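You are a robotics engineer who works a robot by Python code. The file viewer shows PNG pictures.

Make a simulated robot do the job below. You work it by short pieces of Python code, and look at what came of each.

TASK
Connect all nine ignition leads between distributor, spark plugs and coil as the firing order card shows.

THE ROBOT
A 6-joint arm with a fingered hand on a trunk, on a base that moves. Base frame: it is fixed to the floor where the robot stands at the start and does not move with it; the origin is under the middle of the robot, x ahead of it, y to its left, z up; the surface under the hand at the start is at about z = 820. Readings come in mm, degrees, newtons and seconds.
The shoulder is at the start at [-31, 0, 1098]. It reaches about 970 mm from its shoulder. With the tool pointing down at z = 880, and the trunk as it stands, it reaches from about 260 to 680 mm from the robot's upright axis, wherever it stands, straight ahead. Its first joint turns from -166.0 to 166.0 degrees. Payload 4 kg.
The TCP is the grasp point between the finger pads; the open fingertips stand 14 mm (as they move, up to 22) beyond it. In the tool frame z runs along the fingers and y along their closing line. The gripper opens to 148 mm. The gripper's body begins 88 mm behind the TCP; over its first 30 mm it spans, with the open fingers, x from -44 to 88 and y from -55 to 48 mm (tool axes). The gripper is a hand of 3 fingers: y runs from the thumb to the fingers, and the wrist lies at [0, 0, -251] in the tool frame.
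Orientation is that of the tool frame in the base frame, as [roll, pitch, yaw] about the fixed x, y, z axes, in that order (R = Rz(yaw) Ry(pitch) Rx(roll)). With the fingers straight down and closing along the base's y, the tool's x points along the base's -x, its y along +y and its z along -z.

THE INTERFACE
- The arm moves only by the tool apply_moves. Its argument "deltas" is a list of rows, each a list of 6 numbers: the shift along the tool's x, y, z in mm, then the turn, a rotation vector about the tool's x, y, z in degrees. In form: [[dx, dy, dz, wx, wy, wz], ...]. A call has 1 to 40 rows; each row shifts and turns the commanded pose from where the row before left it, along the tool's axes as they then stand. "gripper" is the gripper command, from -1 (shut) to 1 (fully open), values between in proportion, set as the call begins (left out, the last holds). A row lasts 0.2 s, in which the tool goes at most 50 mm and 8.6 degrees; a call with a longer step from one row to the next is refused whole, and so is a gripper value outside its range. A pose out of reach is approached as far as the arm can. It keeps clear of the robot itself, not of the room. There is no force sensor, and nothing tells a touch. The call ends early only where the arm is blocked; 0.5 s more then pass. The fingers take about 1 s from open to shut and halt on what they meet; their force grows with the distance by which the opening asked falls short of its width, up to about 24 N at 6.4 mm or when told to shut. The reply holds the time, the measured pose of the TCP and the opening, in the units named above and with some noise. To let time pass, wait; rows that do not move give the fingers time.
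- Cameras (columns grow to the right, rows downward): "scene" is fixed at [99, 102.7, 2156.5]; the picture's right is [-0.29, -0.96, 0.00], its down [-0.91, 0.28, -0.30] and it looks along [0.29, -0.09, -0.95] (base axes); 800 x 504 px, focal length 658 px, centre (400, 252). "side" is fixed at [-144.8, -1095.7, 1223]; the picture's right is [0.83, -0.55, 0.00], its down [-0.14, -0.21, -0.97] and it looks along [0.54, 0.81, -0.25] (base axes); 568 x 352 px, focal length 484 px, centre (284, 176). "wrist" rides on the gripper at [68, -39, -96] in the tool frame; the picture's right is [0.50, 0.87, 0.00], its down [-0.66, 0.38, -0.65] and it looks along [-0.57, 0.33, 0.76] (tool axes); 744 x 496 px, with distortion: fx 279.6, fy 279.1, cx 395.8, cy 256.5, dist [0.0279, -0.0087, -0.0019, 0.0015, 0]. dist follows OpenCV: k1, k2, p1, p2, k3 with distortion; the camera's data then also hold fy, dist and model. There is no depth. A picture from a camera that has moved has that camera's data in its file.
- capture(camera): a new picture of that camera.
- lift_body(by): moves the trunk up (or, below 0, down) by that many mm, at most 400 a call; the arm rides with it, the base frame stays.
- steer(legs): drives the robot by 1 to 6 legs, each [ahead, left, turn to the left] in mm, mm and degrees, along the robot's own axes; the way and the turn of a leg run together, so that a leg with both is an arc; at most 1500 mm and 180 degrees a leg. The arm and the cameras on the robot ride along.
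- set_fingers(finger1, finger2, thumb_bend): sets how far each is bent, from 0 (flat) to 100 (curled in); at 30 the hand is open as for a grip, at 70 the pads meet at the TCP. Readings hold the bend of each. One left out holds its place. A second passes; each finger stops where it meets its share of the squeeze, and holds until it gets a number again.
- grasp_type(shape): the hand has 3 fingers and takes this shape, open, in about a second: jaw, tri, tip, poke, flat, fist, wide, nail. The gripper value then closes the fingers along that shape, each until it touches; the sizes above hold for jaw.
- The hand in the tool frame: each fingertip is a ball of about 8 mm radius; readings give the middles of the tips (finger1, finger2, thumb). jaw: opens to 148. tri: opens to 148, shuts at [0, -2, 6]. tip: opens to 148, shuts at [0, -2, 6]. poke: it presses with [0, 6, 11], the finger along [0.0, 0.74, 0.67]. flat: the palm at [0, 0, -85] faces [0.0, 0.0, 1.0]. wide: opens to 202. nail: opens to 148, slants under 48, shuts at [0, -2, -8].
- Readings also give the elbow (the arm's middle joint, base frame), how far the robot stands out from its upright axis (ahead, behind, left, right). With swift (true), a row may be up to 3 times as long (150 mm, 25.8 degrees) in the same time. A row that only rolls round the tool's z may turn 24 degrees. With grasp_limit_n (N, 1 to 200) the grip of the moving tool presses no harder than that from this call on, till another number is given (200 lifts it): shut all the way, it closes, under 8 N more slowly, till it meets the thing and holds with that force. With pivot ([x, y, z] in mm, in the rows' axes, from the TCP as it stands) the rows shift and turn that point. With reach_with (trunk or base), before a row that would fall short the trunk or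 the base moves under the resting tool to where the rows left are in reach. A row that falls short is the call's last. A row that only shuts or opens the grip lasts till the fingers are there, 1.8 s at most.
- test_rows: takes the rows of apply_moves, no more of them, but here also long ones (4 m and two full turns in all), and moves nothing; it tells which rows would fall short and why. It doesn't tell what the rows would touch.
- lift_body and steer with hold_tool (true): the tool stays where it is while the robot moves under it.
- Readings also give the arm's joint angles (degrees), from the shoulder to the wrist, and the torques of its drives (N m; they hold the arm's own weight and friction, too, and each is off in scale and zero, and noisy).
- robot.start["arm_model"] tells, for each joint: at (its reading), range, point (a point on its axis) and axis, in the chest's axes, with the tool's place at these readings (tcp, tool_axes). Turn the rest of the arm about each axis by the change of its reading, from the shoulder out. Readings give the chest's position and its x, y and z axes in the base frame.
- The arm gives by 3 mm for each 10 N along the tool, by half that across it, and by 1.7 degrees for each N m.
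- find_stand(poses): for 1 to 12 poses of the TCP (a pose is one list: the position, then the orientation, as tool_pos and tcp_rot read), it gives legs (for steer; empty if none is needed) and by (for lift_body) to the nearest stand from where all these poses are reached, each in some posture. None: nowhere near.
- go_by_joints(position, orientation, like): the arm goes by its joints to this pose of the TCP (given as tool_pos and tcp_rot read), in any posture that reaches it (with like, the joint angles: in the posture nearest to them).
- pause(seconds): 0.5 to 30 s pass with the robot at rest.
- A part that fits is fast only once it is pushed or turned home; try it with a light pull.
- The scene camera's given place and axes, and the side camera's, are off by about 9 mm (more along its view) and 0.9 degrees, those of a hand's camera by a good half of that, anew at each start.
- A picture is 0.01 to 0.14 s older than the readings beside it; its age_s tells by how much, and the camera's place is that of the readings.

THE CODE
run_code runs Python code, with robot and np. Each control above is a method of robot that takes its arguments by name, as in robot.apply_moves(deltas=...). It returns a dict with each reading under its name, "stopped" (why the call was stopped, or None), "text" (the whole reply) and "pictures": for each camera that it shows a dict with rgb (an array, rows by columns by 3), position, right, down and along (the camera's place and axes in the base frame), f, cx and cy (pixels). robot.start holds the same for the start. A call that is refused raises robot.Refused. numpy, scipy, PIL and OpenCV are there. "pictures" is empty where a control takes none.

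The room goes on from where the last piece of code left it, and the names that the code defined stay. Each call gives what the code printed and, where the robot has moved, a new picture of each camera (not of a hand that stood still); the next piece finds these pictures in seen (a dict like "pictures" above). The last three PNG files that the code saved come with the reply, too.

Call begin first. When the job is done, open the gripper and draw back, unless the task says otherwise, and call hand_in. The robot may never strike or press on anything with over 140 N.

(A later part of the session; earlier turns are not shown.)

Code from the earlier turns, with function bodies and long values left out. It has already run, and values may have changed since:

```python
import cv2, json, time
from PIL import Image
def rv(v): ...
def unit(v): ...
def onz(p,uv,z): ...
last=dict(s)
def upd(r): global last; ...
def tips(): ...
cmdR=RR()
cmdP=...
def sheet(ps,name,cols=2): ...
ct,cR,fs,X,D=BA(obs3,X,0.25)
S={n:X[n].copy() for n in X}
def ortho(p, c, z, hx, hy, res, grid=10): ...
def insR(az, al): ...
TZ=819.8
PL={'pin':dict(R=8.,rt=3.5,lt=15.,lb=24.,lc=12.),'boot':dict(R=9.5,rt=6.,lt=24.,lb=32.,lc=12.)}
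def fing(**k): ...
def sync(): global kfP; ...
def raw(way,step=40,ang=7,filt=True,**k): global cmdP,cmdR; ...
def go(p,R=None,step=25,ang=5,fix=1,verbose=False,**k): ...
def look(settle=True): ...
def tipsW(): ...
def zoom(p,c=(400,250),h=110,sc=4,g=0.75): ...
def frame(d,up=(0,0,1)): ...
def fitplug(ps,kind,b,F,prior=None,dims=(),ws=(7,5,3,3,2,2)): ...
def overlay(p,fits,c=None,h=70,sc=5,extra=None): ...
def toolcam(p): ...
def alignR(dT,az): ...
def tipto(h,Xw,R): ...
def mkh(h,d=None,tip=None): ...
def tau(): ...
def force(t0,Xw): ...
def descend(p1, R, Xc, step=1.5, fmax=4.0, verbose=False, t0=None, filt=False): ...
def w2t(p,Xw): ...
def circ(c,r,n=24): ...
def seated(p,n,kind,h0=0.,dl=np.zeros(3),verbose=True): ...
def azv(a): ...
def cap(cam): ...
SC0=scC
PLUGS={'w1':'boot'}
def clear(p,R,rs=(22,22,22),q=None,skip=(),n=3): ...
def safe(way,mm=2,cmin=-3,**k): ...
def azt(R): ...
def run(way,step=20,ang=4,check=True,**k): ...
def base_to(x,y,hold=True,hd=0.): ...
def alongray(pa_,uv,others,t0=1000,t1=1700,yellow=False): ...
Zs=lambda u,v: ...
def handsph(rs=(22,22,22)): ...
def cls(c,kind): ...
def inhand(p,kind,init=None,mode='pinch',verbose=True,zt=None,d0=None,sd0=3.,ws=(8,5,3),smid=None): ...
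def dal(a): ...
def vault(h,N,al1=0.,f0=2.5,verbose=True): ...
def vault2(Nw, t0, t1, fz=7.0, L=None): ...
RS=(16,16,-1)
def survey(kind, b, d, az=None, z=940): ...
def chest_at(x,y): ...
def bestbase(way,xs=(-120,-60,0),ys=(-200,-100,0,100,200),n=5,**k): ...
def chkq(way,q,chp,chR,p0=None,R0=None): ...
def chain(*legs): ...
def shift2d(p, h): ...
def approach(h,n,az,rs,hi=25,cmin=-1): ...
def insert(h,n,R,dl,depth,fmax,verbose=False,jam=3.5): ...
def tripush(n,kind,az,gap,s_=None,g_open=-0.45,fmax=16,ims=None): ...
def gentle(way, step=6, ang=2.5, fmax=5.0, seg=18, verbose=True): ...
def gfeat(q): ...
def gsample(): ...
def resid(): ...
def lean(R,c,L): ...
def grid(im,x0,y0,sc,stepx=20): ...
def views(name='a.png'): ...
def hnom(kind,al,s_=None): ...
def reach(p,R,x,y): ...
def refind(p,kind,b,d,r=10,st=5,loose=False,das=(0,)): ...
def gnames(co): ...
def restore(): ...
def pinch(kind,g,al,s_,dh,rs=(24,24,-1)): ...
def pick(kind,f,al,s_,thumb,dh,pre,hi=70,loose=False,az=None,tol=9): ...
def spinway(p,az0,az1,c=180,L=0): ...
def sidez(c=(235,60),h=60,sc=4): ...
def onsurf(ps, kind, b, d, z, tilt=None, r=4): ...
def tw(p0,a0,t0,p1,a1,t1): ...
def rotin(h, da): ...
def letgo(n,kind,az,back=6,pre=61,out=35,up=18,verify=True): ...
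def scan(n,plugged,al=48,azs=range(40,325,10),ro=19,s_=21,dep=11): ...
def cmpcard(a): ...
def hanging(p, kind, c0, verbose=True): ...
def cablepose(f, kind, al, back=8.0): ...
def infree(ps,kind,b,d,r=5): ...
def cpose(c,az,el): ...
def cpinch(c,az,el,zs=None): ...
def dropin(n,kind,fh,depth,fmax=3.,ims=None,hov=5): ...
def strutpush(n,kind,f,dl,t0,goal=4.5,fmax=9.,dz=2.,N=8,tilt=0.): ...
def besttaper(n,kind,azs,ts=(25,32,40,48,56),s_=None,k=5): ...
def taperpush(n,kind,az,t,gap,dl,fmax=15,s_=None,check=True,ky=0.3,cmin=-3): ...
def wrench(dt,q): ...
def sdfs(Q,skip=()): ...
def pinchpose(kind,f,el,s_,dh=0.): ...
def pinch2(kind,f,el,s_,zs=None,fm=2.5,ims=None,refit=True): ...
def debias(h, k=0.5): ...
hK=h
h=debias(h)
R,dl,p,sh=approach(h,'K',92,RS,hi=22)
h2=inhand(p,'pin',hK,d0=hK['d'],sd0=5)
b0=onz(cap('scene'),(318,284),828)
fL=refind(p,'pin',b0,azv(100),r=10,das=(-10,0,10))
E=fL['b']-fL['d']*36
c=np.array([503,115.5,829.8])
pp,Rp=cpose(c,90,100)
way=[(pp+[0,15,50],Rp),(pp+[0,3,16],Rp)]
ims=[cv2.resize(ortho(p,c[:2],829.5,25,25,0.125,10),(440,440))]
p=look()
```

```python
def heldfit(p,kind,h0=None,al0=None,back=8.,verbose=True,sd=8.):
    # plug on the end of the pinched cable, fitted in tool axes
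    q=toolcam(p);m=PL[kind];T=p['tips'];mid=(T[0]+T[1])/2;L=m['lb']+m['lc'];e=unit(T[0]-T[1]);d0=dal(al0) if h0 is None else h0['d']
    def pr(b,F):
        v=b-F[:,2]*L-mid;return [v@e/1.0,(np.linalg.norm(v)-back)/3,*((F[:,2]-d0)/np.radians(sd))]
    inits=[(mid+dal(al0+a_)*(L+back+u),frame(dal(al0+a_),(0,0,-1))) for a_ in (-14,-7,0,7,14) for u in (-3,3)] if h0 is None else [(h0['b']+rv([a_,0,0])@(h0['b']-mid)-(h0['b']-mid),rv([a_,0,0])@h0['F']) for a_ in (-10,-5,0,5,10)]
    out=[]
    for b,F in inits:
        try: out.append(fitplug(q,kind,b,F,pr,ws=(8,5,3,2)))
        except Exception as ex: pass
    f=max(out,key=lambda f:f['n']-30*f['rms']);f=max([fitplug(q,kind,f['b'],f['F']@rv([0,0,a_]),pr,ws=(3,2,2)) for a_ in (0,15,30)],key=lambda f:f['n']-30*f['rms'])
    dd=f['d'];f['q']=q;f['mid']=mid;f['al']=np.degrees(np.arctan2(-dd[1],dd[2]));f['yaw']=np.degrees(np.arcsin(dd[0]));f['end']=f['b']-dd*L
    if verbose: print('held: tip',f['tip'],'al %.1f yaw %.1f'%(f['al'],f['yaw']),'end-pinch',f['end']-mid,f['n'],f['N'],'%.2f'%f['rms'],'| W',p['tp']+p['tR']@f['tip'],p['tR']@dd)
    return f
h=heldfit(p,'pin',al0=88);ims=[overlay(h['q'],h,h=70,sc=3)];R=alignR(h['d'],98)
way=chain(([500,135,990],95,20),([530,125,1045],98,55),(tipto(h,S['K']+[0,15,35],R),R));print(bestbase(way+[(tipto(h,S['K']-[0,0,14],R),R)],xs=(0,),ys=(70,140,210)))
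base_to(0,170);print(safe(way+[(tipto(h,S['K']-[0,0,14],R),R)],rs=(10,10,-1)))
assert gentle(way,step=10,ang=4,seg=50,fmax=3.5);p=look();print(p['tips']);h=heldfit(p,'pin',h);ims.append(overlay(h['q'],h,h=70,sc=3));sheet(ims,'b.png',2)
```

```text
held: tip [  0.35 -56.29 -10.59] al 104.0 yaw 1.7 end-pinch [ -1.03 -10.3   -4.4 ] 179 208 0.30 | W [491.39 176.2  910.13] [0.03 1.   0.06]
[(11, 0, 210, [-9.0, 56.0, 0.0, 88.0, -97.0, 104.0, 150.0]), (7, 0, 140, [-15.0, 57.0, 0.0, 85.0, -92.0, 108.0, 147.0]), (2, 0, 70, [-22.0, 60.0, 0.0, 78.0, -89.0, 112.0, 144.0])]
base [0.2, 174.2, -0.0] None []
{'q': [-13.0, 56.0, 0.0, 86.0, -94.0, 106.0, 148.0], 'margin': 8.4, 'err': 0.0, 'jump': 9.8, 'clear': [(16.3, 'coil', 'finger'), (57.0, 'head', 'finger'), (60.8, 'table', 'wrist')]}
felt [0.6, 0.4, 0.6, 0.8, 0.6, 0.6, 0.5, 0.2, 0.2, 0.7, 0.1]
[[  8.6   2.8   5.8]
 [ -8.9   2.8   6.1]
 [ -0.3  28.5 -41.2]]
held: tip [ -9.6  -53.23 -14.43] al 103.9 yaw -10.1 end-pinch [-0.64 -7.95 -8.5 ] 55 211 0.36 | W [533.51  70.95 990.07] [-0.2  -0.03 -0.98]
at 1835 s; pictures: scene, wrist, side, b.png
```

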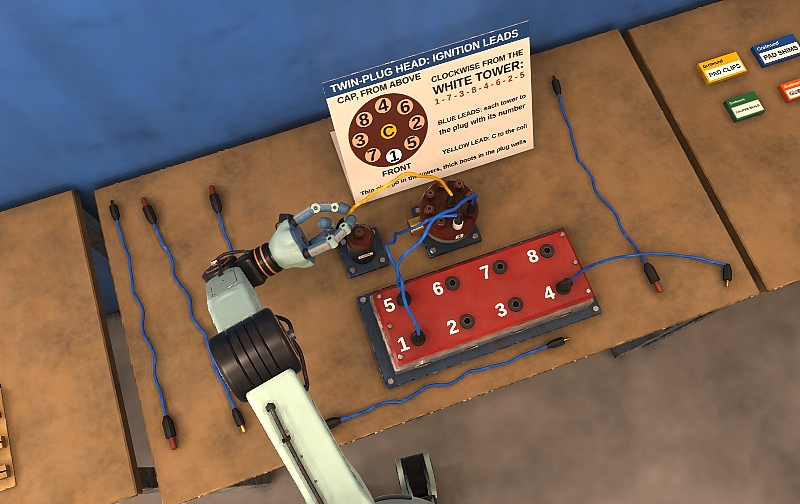

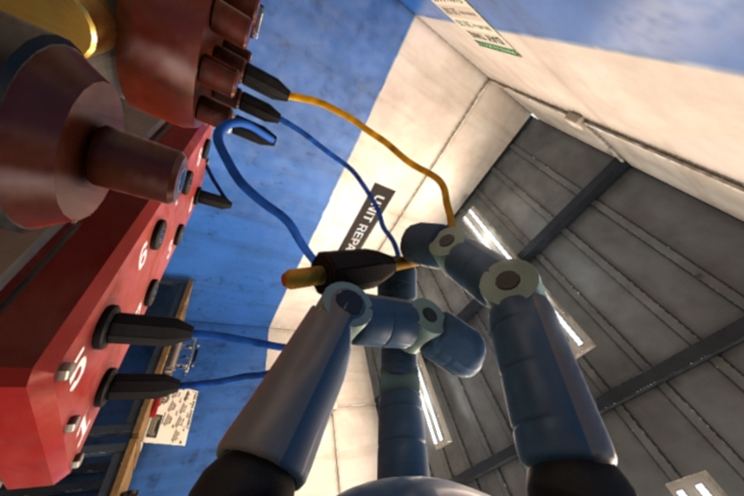

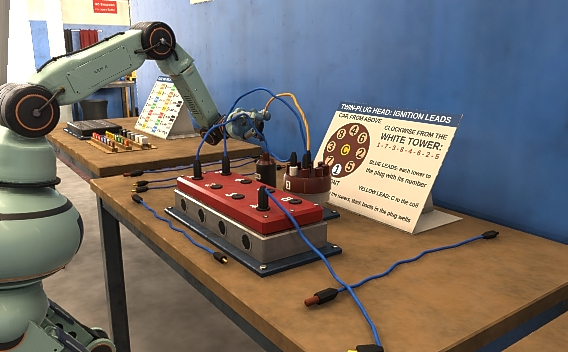

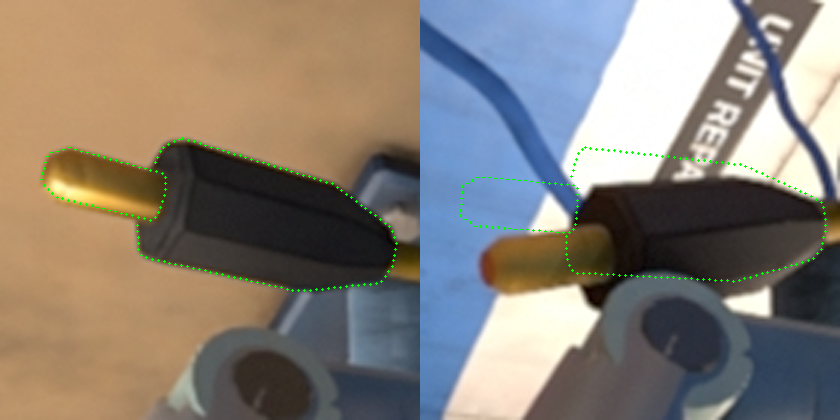

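```python
p=look();h=heldfit(p,'pin',al0=130,back=11,sd=12);print(azt(cmdR),cmdP+cmdR@h['mid'])
sheet([overlay(h['q'],h,h=70,sc=4),overlay(p,[],c=(165,175),h=46,sc=6,extra=np.vstack([circ(S['K'],4),circ(S['K'],9)]))],'b.png',2)
```

```text
held: tip [  0.25 -46.73 -32.56] al 126.7 yaw 1.5 end-pinch [-0.93 -9.2  -8.47] 156 212 0.29 | W [540.68  91.34 991.82] [-0.05  0.39 -0.92]
(np.float64(97.88215552245603), np.float64(103.7087252299827)) [ 545.52   66.03 1049.02]
Traceback (most recent call last):
  File "code184", line 2, in <module>
    sheet([overlay(h['q'],h,h=70,sc=4),overlay(p,[],c=(165,175),h=46,sc=6,extra=np.vstack([circ(S['K'],4),circ(S['K'],9)]))],'b.png',2)
    ~~~~~^^^^^^^^^^^^^^^^^^^^^^^^^^^^^^^^^^^^^^^^^^^^^^^^^^^^^^^^^^^^^^^^^^^^^^^^^^^^^^^^^^^^^^^^^^^^^^^^^^^^^^^^^^^^^^^^^^^^^^^^^^^^^^
  File "code9", line 51, in sheet
    Image.fromarray(np.vstack([np.hstack(ims[i:i+cols]) for i in range(0,len(ims),cols)])).save(name)
                               ~~~~~~~~~^^^^^^^^^^^^^^^
ValueError: all the input array dimensions except for the concatenation axis must match exactly, but along dimension 0, the array at index 0 has size 560 and the array at index 1 has size 552
at 1836 s; pictures: scene, wrist, side
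```

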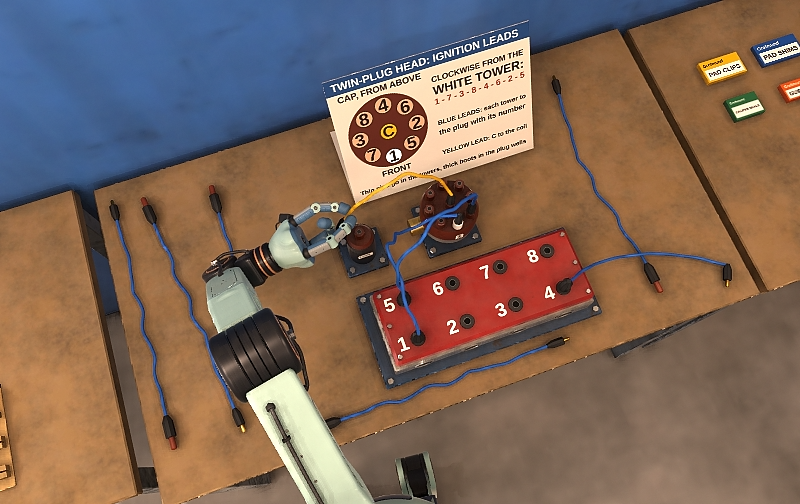

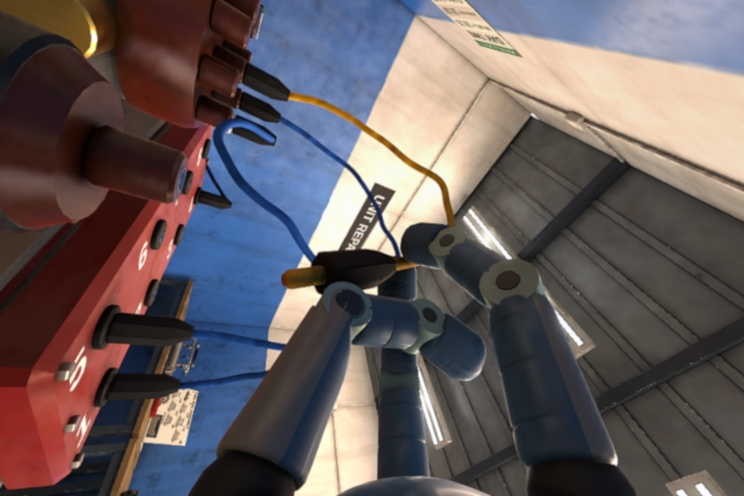

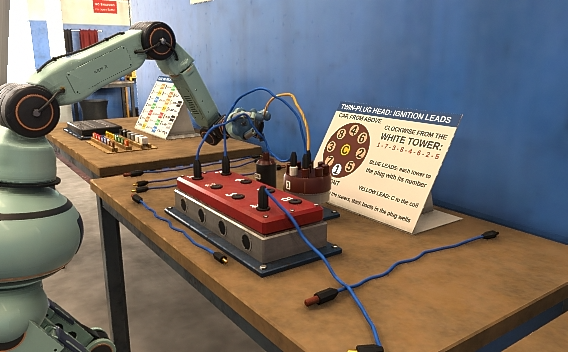

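```python
def sheet(ims,name='a.png',cols=2):
    H=max(i.shape[0] for i in ims);W=max(i.shape[1] for i in ims)
    ims=[np.pad(i,((0,H-i.shape[0]),(0,W-i.shape[1]),(0,0))) for i in ims]
    while len(ims)%cols: ims.append(np.zeros_like(ims[0]))
    Image.fromarray(np.vstack([np.hstack(ims[i:i+cols]) for i in range(0,len(ims),cols)])).save(name)
R=cmdR.copy();way=[(tipto(h,S['K']+[0,-2,20],R),R),(tipto(h,S['K']+[0,-1,5],R),R)];print(safe(way+[(tipto(h,S['K']-[0,0,4],R),R)],rs=(10,10,-1)))
go(*way[0],step=5,fix=0);go(*way[1],step=2,fix=1);p=look();h=heldfit(p,'pin',h)
ex=np.vstack([circ(S['K'],4),circ(S['K'],9),circ(S['K']-[0,0,12],9)]);sheet([overlay(h['q'],h,c=(290,270),h=70,sc=6,extra=w2t(p,ex))],'b.png',1)
```

```text
{'q': [-10.0, 55.0, 0.0, 87.0, -96.0, 104.0, 148.0], 'margin': 9.8, 'err': 0.0, 'jump': 2.1, 'clear': [(4.1, 'coil', 'finger'), (67.8, 'table', 'wrist'), (97.6, 'head', 'finger')]}
held: tip [ -0.94 -49.06 -27.66] al 122.5 yaw 0.6 end-pinch [-1.33 -9.46 -6.55] 174 209 0.29 | W [543.44  46.22 958.96] [-0.06  0.32 -0.95]
at 1842 s; pictures: scene, wrist, side, b.png
```

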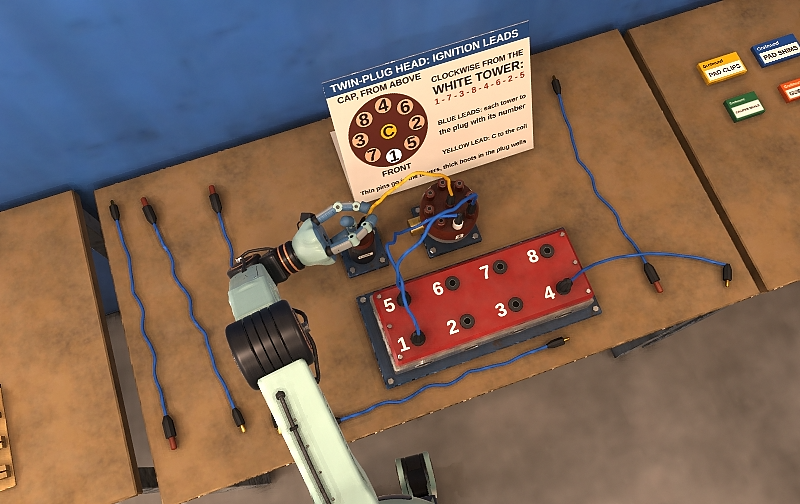

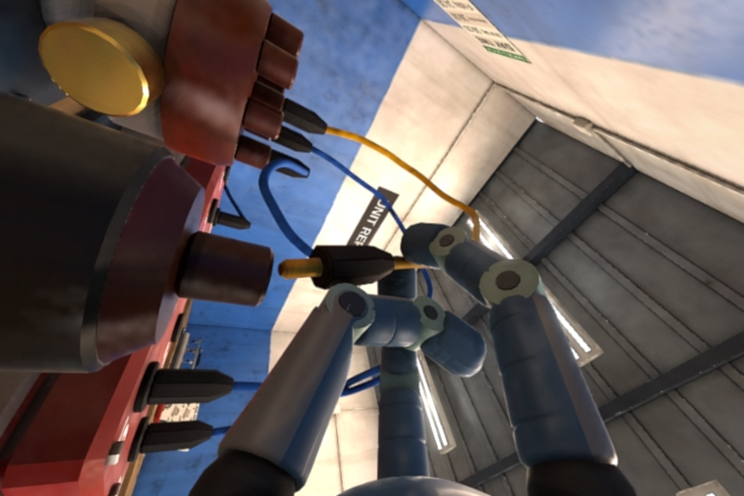

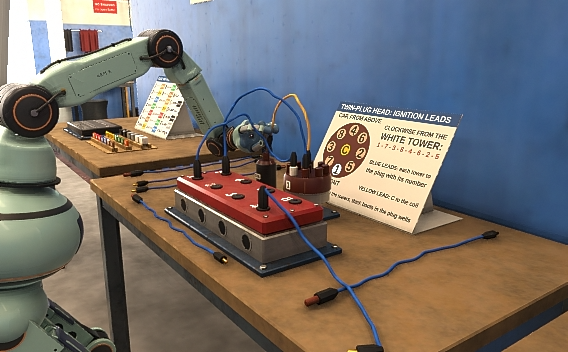

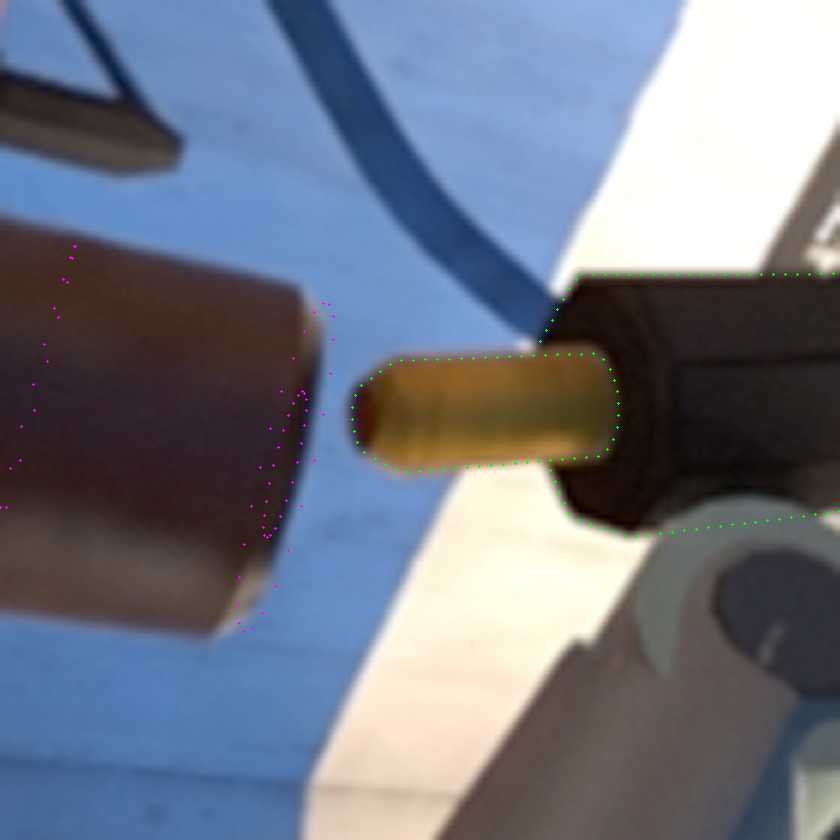

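```python
def tipw(h,k=1.1): return cmdP+cmdR@(h['tip']-unit(h['tip']-ct)*k)
for z in (3.,1.5):
    d_=cmdR@h['d'];go(cmdP+S['K']+[3*d_[0],3*d_[1],z]-tipw(h),None,step=1.5,fix=0);p=look();h=heldfit(p,'pin',h);print(tipw(h))
t0=tau();d_=cmdR@h['d'];go(cmdP+S['K']+[3*d_[0],3*d_[1],0.5]-tipw(h),None,step=1,fix=0)
for i in range(3):
    raw([(cmdP+d_*1.2+[0,0,-0.2],None)],1,1,filt=False);print(force(t0,S['K']))
p=look();h=heldfit(p,'pin',h);print(tipw(h))
sheet([overlay(h['q'],h,c=(310,270),h=70,sc=6,extra=w2t(p,ex))],'b.png',1)
```

```text
held: tip [ -0.66 -48.74 -28.8 ] al 123.6 yaw 0.9 end-pinch [-1.31 -9.65 -6.91] 167 211 0.31 | W [543.29  53.69 957.92] [-0.06  0.34 -0.94]
[543.99  54.51 957.73]
held: tip [ -0.52 -49.11 -28.36] al 123.1 yaw 1.1 end-pinch [-1.32 -9.77 -6.85] 162 210 0.30 | W [543.34  51.55 956.1 ] [-0.05  0.33 -0.94]
[544.04  52.38 955.92]
[0.05 0.33 0.08]
[ 0.07 -0.32  1.49]
[-0.22 -0.27  3.1 ]
held: tip [ -1.74 -47.58 -26.56] al 121.8 yaw -0.2 end-pinch [-1.72 -9.57 -5.33] 146 208 0.30 | W [542.14  51.73 953.3 ] [-0.07  0.3  -0.95]
[542.82  52.57 953.1 ]
at 1848 s; pictures: scene, wrist, side, b.png
```

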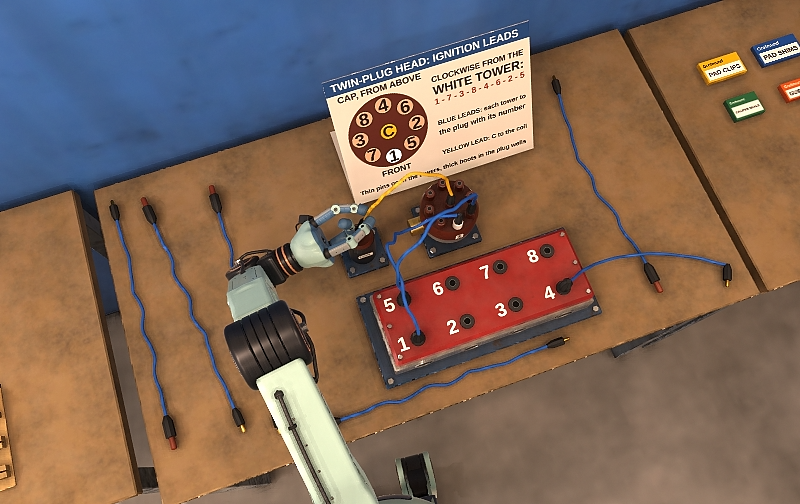

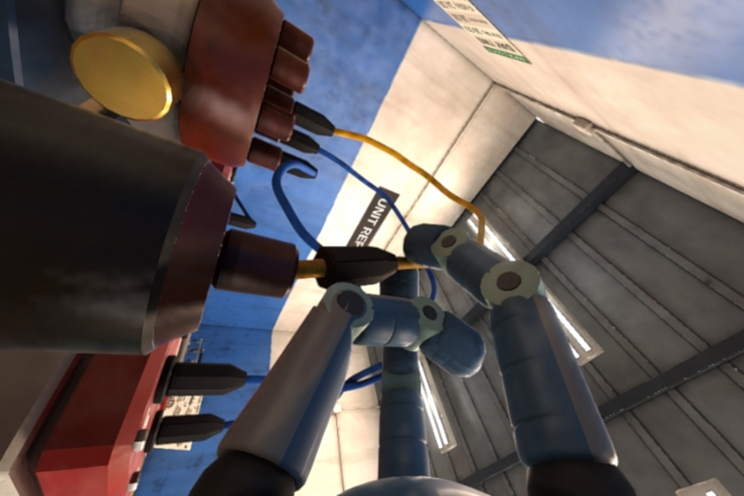

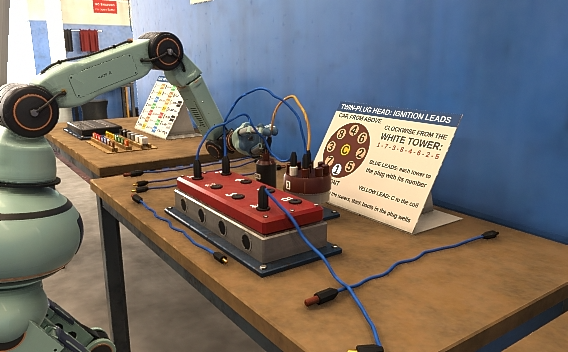

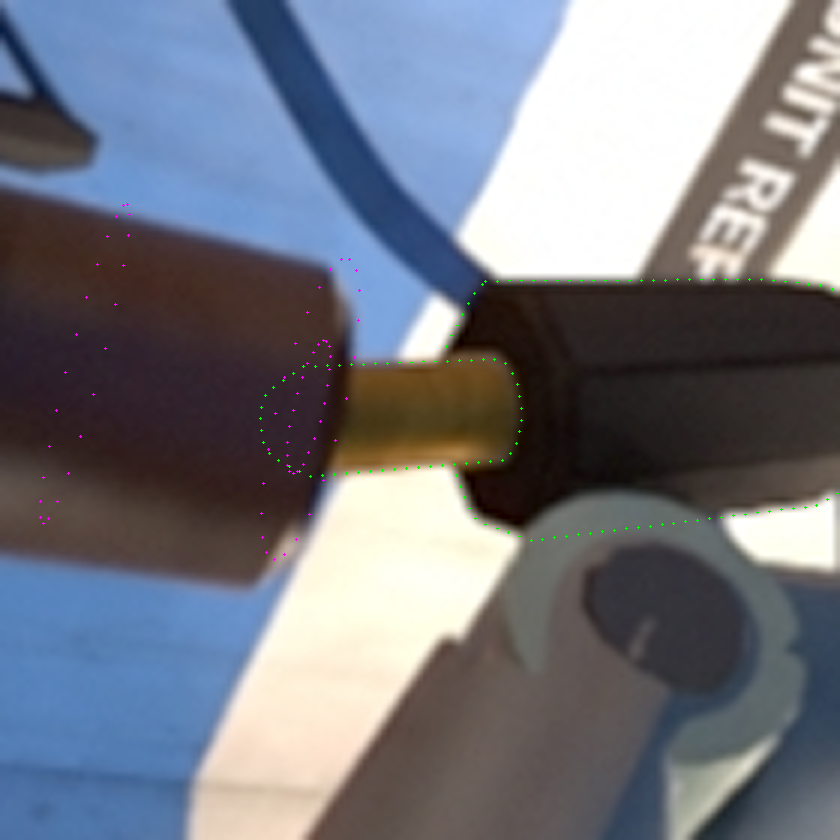

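```python
def straighten(n,kind,h,t0,F0=2.5,N=8,verbose=True):
    m=PL[kind];L=m['lb']+m['lc']+m['lt']+8
    for i in range(N):
        d_=cmdR@h['d'];lat=np.r_[d_[:2],0]*L;nl=np.linalg.norm(lat);st=lat*min(0.8,3.5/max(nl,1e-6))
        raw([(cmdP+st+[0,0,np.linalg.norm(st)*nl/L*0.8-0.3],None)],2,1,filt=False)
        for k in range(3):
            F=force(t0,S[n])
            if F[2]>=F0-0.5: break
            raw([(cmdP-[0,0,1.],None)],1,1,filt=False)
        p=look(False);h=heldfit(p,kind,h,verbose=False);d_=cmdR@h['d'];tw_=tipw(h)
        print('F',F.round(1),'tip',(tw_-S[n]).round(1),'d',d_[:2].round(2),'al %.0f'%h['al'],h['n'])
        if np.linalg.norm(d_[:2])<0.035 or np.linalg.norm((tw_-S[n])[:2])>4.5: break
    return h,p
h,p=straighten('K','pin',h,t0);sheet([overlay(h['q'],h,c=(330,260),h=70,sc=6,extra=w2t(p,ex))],'b.png',1)
```

```text
F [ 0.  -0.   2.5] tip [-1.   0.3 -2.4] d [-0.06  0.24] al 118 167
F [-0.1 -0.3  2.1] tip [-0.4  0.1 -2.8] d [-0.03  0.18] al 114 167
F [-0.1 -0.4  2.5] tip [-0.6  0.3 -4.3] d [-0.02  0.12] al 111 171
F [-0.1 -0.2  2.9] tip [-1.4  0.  -4.1] d [-0.03  0.06] al 107 158
F [-0.  -0.3  3. ] tip [-1.5 -0.4 -4.4] d [-0.01 -0.  ] al 104 159
at 1853 s; pictures: scene, wrist, side, b.png
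```

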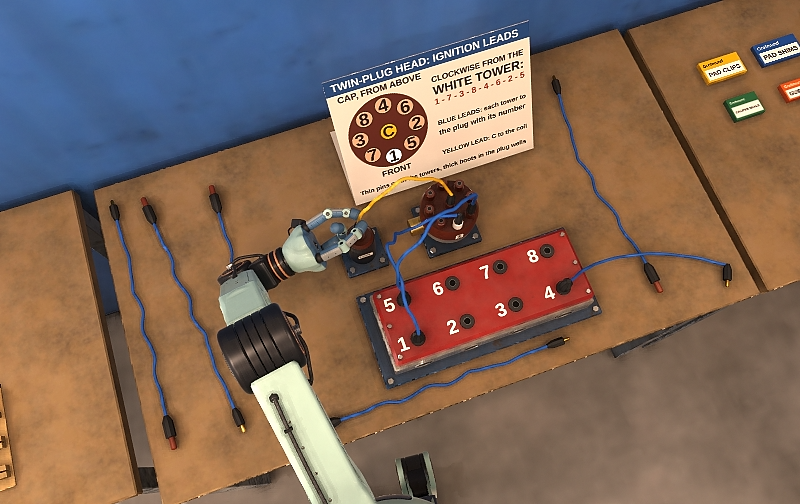

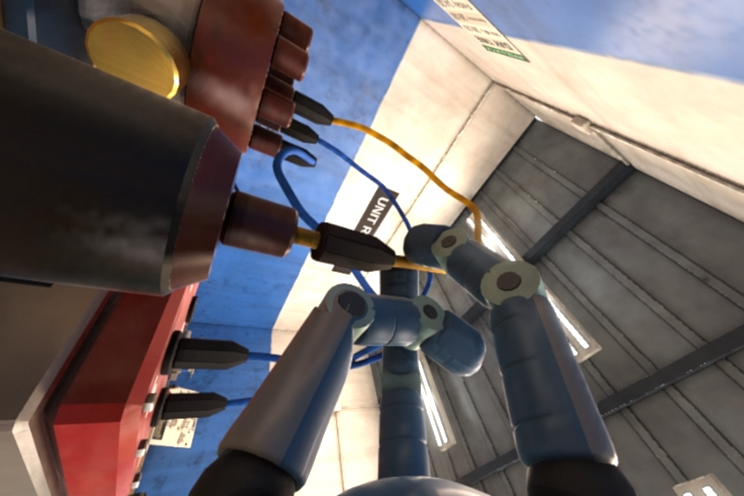

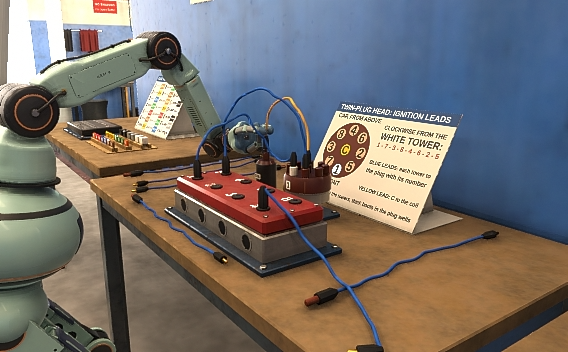

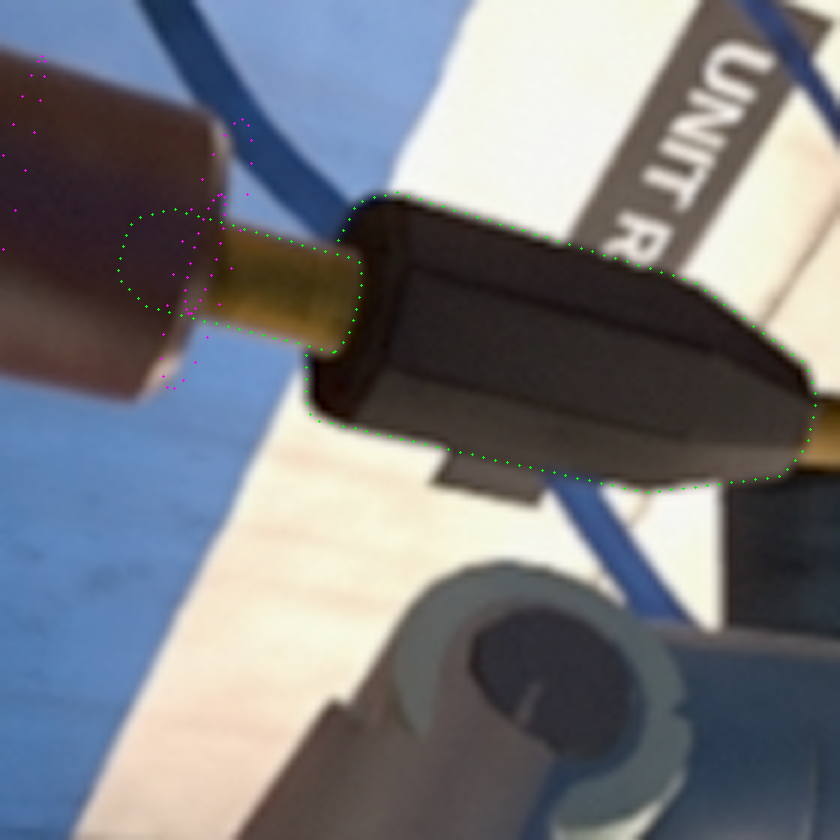

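```python
def heldpush(n,kind,h,t0,goal=10.5,fmax=10.,dz=1.8,N=12):
    for i in range(N):
        d_=cmdR@h['d'];st=np.clip(np.r_[d_[:2],0]*58*0.5,-2,2)
        raw([(cmdP+st-[0,0,dz],None)],2,1,filt=False);F=force(t0,S[n]+[0,0,50])
        p=look(False);h=heldfit(p,kind,h,verbose=False);d_=cmdR@h['d'];tw_=tipw(h)
        print('F',F.round(1),'tip',(tw_-S[n]).round(1),'d',d_[:2].round(2),'al %.0f'%h['al'],h['n'],p['tips'][:2].round(0).tolist())
        if (S[n]-tw_)[2]>goal+0.25*F[2] or F[2]>fmax or np.linalg.norm(d_[:2])>0.15: break
    return h,p
print(clear(cmdP-[0,0,16],cmdR,(10,10,-1),last['joint angles']))
h,p=heldpush('K','pin',h,t0);sheet([overlay(h['q'],h,c=(345,255),h=70,sc=6,extra=w2t(p,ex))],'b.png',1)
```

```text
[(9.1, 'coil', 'finger'), (54.1, 'table', 'wrist'), (100.3, 'head', 'finger')]
F [ 0.3 -0.3  3.4] tip [-1.8 -0.8 -6. ] d [-0.01 -0.01] al 103 159 [[8.0, 5.0, 6.0], [-9.0, 4.0, 5.0]]
F [-0.3 -0.2  4.5] tip [-0.3 -0.7 -6.5] d [ 0.02 -0.  ] al 103 156 [[9.0, 6.0, 6.0], [-9.0, 5.0, 6.0]]
F [-0.2 -0.1  3.8] tip [-0.4 -0.4 -8.7] d [0.01 0.01] al 104 142 [[9.0, 6.0, 6.0], [-9.0, 5.0, 6.0]]
F [-0.3  0.1  5.4] tip [-0.3 -0.8 -9.1] d [ 0.   -0.01] al 103 131 [[9.0, 6.0, 6.0], [-9.0, 7.0, 6.0]]
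F [-0.4  0.1  6.3] tip [ -0.4   0.2 -10. ] d [0. 0.] al 104 125 [[9.0, 8.0, 7.0], [-10.0, 7.0, 7.0]]
F [-0.1 -0.2  6.9] tip [ -1.1   0.2 -11.2] d [-0.01 -0.  ] al 104 132 [[9.0, 8.0, 7.0], [-10.0, 7.0, 7.0]]
F [-0.4  0.3  4.8] tip [ -1.2   0.  -10.2] d [-0.  0.] al 104 128 [[9.0, 8.0, 7.0], [-9.0, 6.0, 7.0]]
F [-0.3  0.4  5.7] tip [ -1.1   0.3 -10.3] d [-0.  0.] al 104 121 [[9.0, 8.0, 7.0], [-9.0, 5.0, 5.0]]
F [-0.6  0.4  7.6] tip [ -0.9   0.9 -11.3] d [0.   0.01] al 104 114 [[8.0, 7.0, 6.0], [-8.0, 7.0, 6.0]]
F [-0.7 -0.3  9.4] tip [ -8.  -10.8 -13. ] d [-0.17 -0.27] al 89 91 [[9.0, 4.0, 5.0], [-6.0, 4.0, 5.0]]
at 1860 s; pictures: scene, wrist, side, b.png
```

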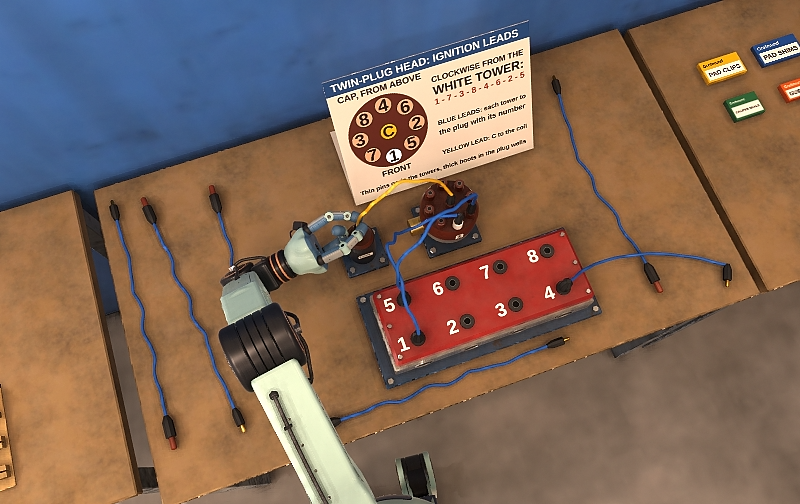

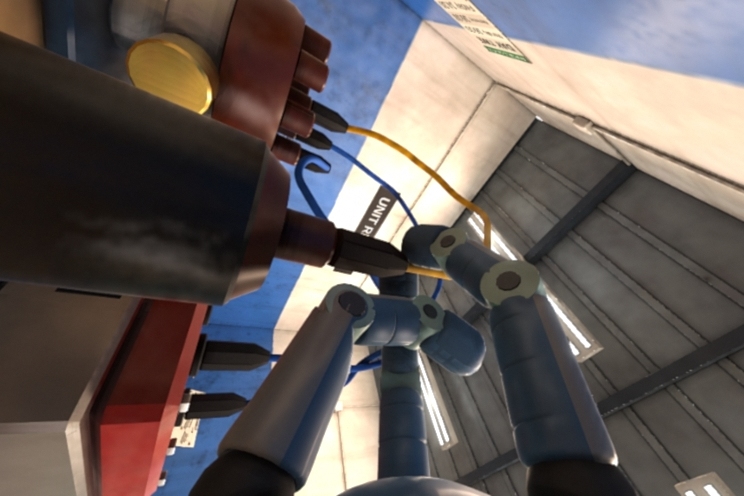

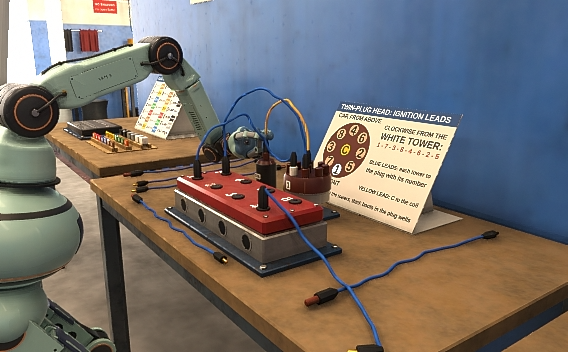

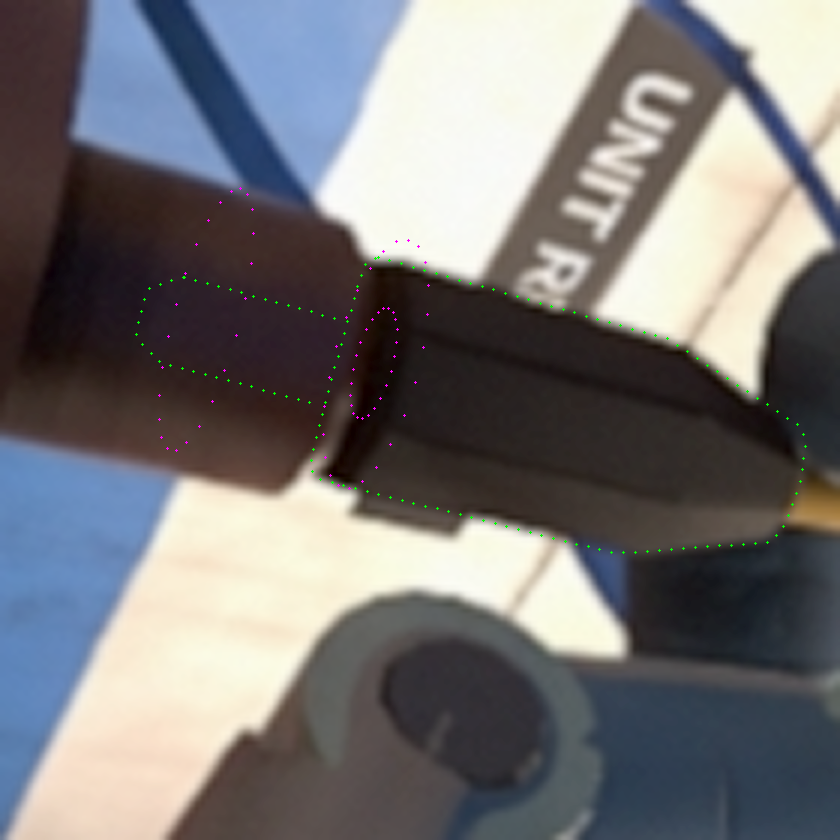

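```python
raw([(cmdP+[0,0,5],None)],1.5,1,filt=False);fing(finger1=62,finger2=62);sync();PLUGS['K']='pin'
c0=cmdP+cmdR@np.array([0,5,9.]);R2=insR(95,42)
assert gentle([(cmdP+[0,28,10],None),(S['K']+[0,30,50]-R2@np.array([0,5,9.]),R2),(S['K']+[0,3,36]-R2@np.array([0,5,9.]),R2)],step=5,ang=3,seg=20,fmax=3.5)
p=look();f=seated(p,'K','pin',1,np.zeros(3));ims=[overlay(p,f,h=55,sc=4,extra=circ(S['K'],9))]
p=taperpush('K','pin',95,42,max(0.5,f['b'][2]-S['K'][2]),np.zeros(3),fmax=16);ims.append(zoom(p,(375,215),55,4))
ok,im=letgo('K','pin',95,pre=62);ims.append(cv2.resize(im,(440,440)));sheet(ims,'b.png',3)
```

```text
bend [62.0, 62.0, 100.0] tips [[19.9, 11.0, 5.7], [-20.0, 10.8, 5.6], [-0.1, 27.8, -40.2]]
felt [0.5, 0.4, 0.8, 0.7, 0.6, 0.0, 0.7, 0.2, 0.4, 0.4, 0.5]
K gap -1.7 dir [ 0.05 -0.   -1.  ] 66 147
{'q': [-6.0, 32.0, 0.0, 89.0, -50.0, 63.0, 120.0], 'margin': 51.6, 'err': 0.0, 'jump': 0.6, 'clear': [(20.4, 'coil', 'finger'), (108.2, 'head', 'finger'), (116.8, 'plug w5', 'finger')]}
bend [66.0, 67.0, 100.0] tips [[11.5, 5.3, 8.1], [-11.2, 4.7, 7.8], [0.0, 28.2, -37.9]]
1.5:5.0 3.0:7.1 4.5:8.5 6.0:10.8 7.5:12.5 9.0:13.7 10.5:14.9 12.0:16.6 [ 0.31 -1.16 16.62] lat [-0.47 -3.    0.  ] [[11.4, 7.8, 8.5], [-12.9, 6.0, 6.8], [-0.8, 27.8, -37.8]]
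bend [62.0, 62.0, 100.0] tips [[20.4, 10.5, 6.4], [-20.0, 11.3, 6.3], [-0.1, 27.6, -40.1]]
felt [0.4, 0.3, 0.6, 0.6]
K gap -0.3 dir [ 0.02 -0.02 -1.  ] 53 128
at 1890 s; pictures: scene, wrist, side, b.png
```

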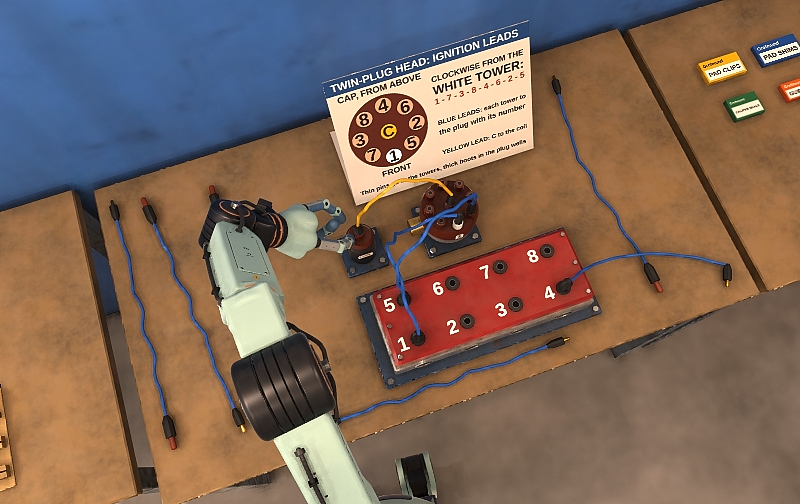

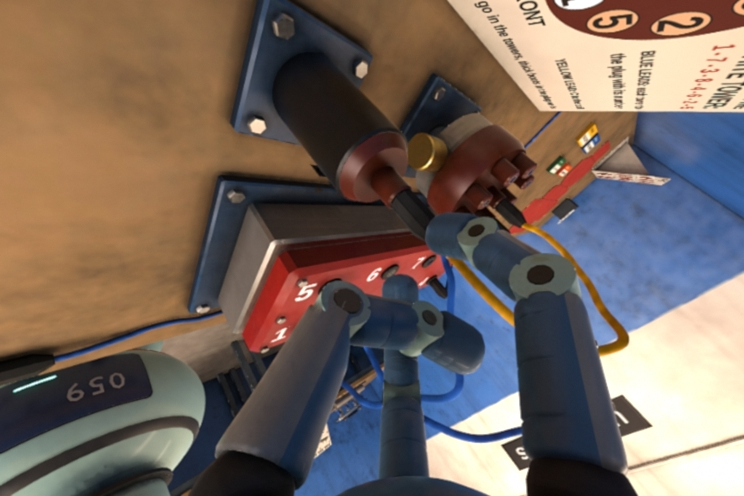

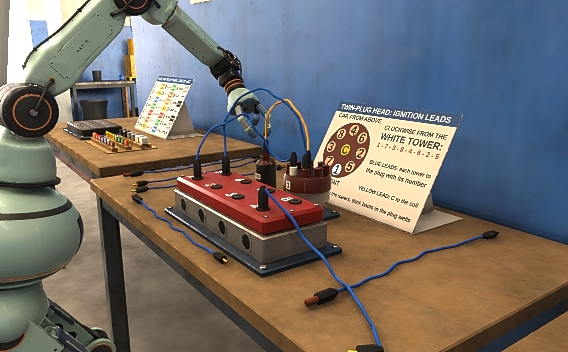

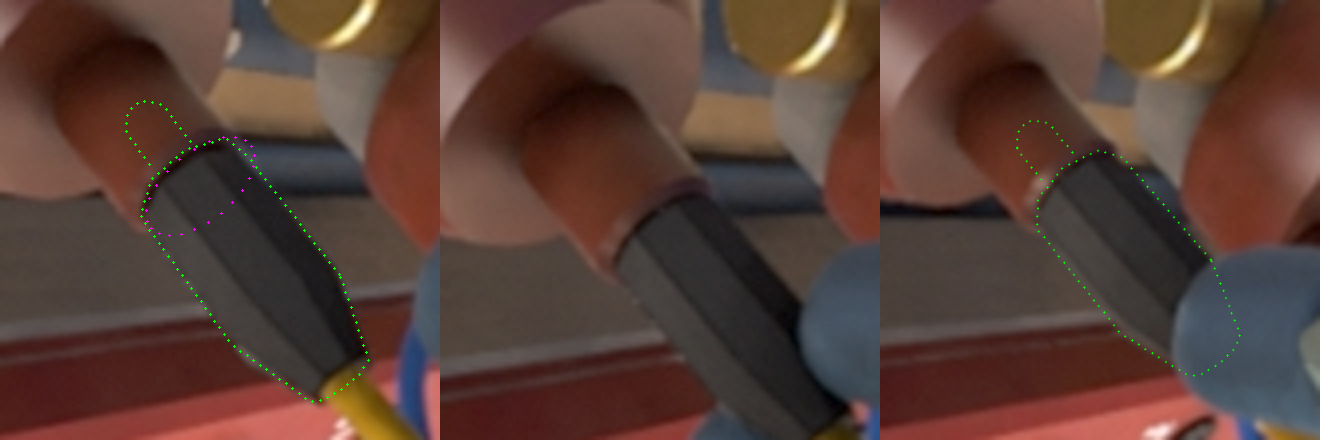

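```python
way=chain((cmdP+[0,70,50],95,30),([560,260,1080],120,0));print(safe(way,rs=(20,20,-1)));assert gentle(way,step=14,ang=6,seg=60,fmax=3.5)
run(chain(([560,260,1080],300,0)),rs=(20,20,-1),ang=8)
base_to(0,110)
Image.fromarray(np.hstack([ortho(SC0,(740,330),828,70,60,0.28,20),ortho(SC0,(270,340),828,70,70,0.28,20)])).save('b.png')
for el in (50,58,66):
    pp,Rp=cpose([722,326,829],360,el);way=tw(cmdP,300,0,pp+[-30,0,90],360,el-90)+[(pp,Rp)];print(el,bestbase(way,xs=(0,),ys=(20,70,110,160),n=2))
```

```text
{'q': [-9.0, 28.0, 0.0, 67.0, -1.0, 76.0, 69.0], 'margin': 38.8, 'err': 0.0, 'jump': 7.1, 'clear': [(38.1, 'plug K', 'finger'), (63.9, 'coil', 'finger'), (126.4, 'head', 'finger')]}
felt [0.6, 0.5, 0.1, 0.5, 0.5, 0.5]
base [-0.9, 109.3, 0.0] None []
50 [(37, 0, 160, [-16.0, 52.0, 0.0, 75.0, -68.0, 13.0, -102.0]), (37, 0, 110, [-20.0, 54.0, 0.0, 71.0, -62.0, 17.0, -105.0])]
58 [(35, 0, 70, [-23.0, 59.0, 0.0, 56.0, -30.0, 30.0, -136.0]), (33, 0, 110, [-19.0, 56.0, 0.0, 62.0, -30.0, 26.0, -138.0])]
66 [(23, 0, 20, [-25.0, 73.0, 0.0, 25.0, -17.0, 53.0, -148.0]), (22, 0, 70, [-22.0, 64.0, 0.0, 42.0, -17.0, 44.0, -150.0])]
at 1906 s; pictures: scene, wrist, side, b.png
```

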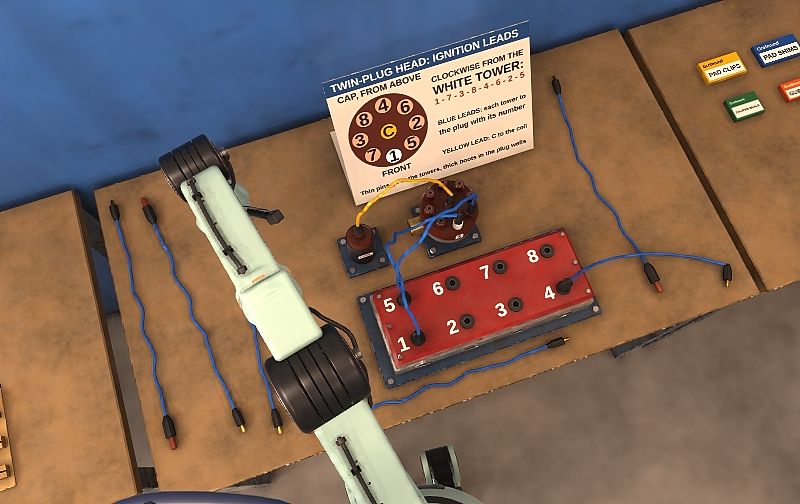

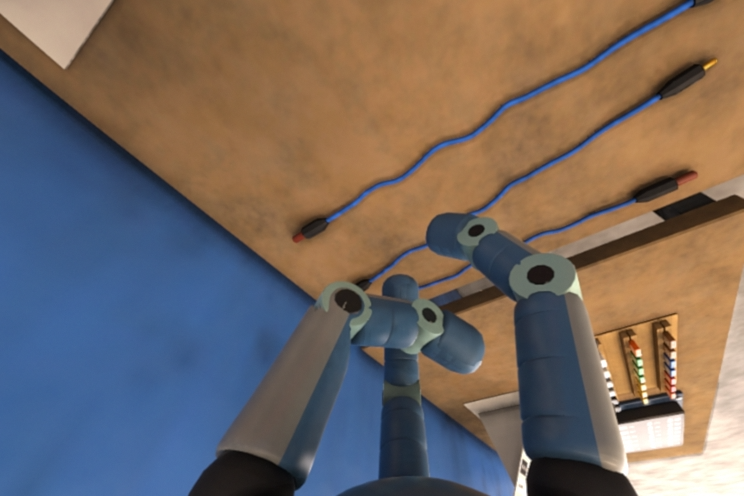

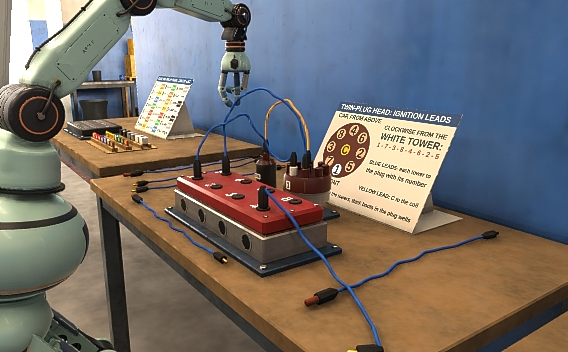

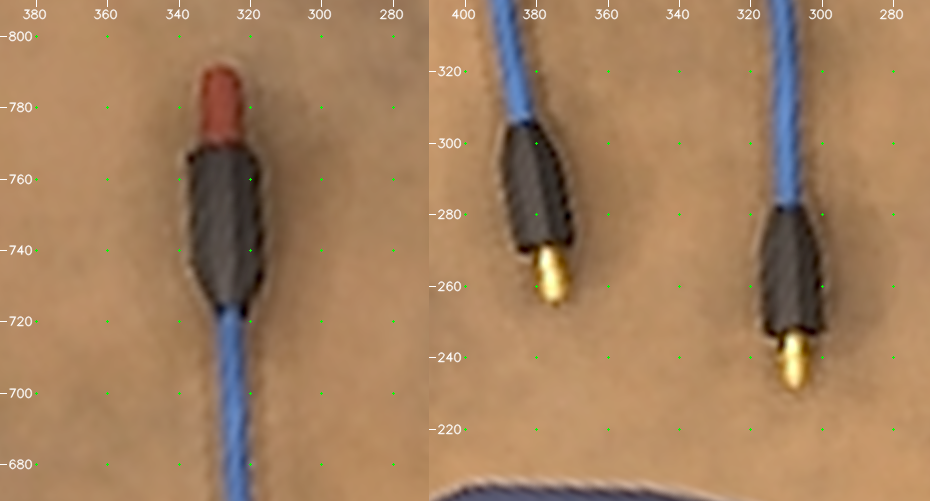

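```python
def cgrab(kind,b,d,el,back=9.,az=None,caz=None,zs=None,ims=None,pre=64.5,hi=70,tol=8,cz=None):
    # pinch the cable 'back' mm behind a lying plug; caz: azimuth of the cable there (toward the plug)
    m=PL[kind];L=m['lb']+m['lc'];zs=TZ if zs is None else zs;d=unit(d);caz=np.degrees(np.arctan2(d[1],d[0])) if caz is None else caz;az=caz%360 if az is None else az
    def pose(b,d):
        E=np.array(b,float)-d*L;c=E-azv(caz)*back;c[2]=zs+8.3+6*np.cos(np.radians(min(el,90))) if cz is None else cz
        return cpose(c,caz,el)
    pp,Rp=pose(b,d);fing(finger1=pre,finger2=pre,thumb_bend=100);rs=(17,17,-1)
    a0,t0_=azt(cmdR);a0+=360*np.round((AZ()-a0)/360)
    way=tw(cmdP,a0,t0_,pp+[0,0,hi],az,el-90)+[(pp+[0,0,22],Rp)];print(safe(way+[(pp+[0,0,1],Rp)],rs=rs,cmin=-1))
    for w in way[:-1]: go(*w,step=18,ang=6,fix=0)
    assert gentle(way[-1:],step=8,seg=25,fmax=3.5,verbose=False);go(pp+[0,0,14],Rp,step=2,fix=1);p=look()
    g=onsurf(p,kind,b,d,zs,np.degrees(np.arcsin(d[2])),r=4)
    if ims is not None: ims.append(overlay(p,g,c=(400,225),h=65,sc=4))
    if np.linalg.norm(g['b']-b)>tol or g['d']@d<0.975 or g['n']<45:
        if ims: sheet(ims,'a.png',1)
        raise RuntimeError('plug not where expected')
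    pp,Rp=pose(g['b'],g['d']);go(pp+[0,0,9],Rp,step=2,fix=0);go(pp+[0,0,7],Rp,step=2,fix=0)
    ok,F=descend(pp-[0,0,0.6],Rp,pp,step=0.9,fmax=2.);print('down',ok,F,'left %.1f'%(cmdP[2]-pp[2]))
    if cmdP[2]-pp[2]>3.2: raise RuntimeError('stopped high')
    if not ok: raw([(cmdP+[0,0,np.clip(F[2]*0.25,0.3,1.2)],Rp)],1,1,filt=False)
    fing(finger1=72,finger2=72);T=tips();print('gap %.1f'%np.linalg.norm(T[0]-T[1]),'height',tipsW()[:2,2]-zs);return g
def AZ():
    # thumb azimuth unwrapped by the last joint
    q=last['joint angles'];a=azt(cmdR)[0];est=180-q[6]-q[0]-q[4]*np.cos(np.radians(q[5]));return a+360*np.round((est-a)/360)
print(AZ())
ims=[];g=cgrab('boot',np.array([768,327,828.7]),azv(2),62,az=362,ims=ims)
assert gentle([(cmdP+[-5,0,30],None),(cmdP+[-25,0,95],None)],step=6,seg=30,fmax=3.5);upd(robot.pause(seconds=1))
p=look();print(p['tips']);ims.append(zoom(p,(400,225),65,4));sheet(ims,'a.png',2)
```

```text
300.1951929798752
bend [64.0, 64.0, 100.0] tips [[17.8, 9.0, 6.6], [-16.4, 9.1, 6.6], [-0.6, 28.1, -37.7]]
{'q': [-19.0, 57.0, 0.0, 58.0, -20.0, 31.0, -149.0], 'margin': 20.3, 'err': 0.0, 'jump': 5.4, 'clear': [(1.6, 'table', 'finger'), (140.7, 'wall', 'cam'), (174.8, 'plug K', 'cam')]}
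fit [764.57 329.81 829.01] [1.   0.03 0.01] az 2.0 tilt 0.4 roll 3 174 207 0.13
down False [0.72 0.77 2.87] left -0.6
bend [68.0, 69.0, 100.0] tips [[9.7, 5.8, 6.6], [-9.2, 4.7, 5.9], [-0.6, 28.1, -37.7]]
gap 18.9 height [ 9.48 10.62]
felt [0.5, 0.4, 0.4, 0.5, 0.4]
[[  9.7   5.8   6.6]
 [ -9.2   4.7   5.9]
 [ -0.7  27.4 -39.2]]
at 1933 s; pictures: scene, wrist, side, a.png
```

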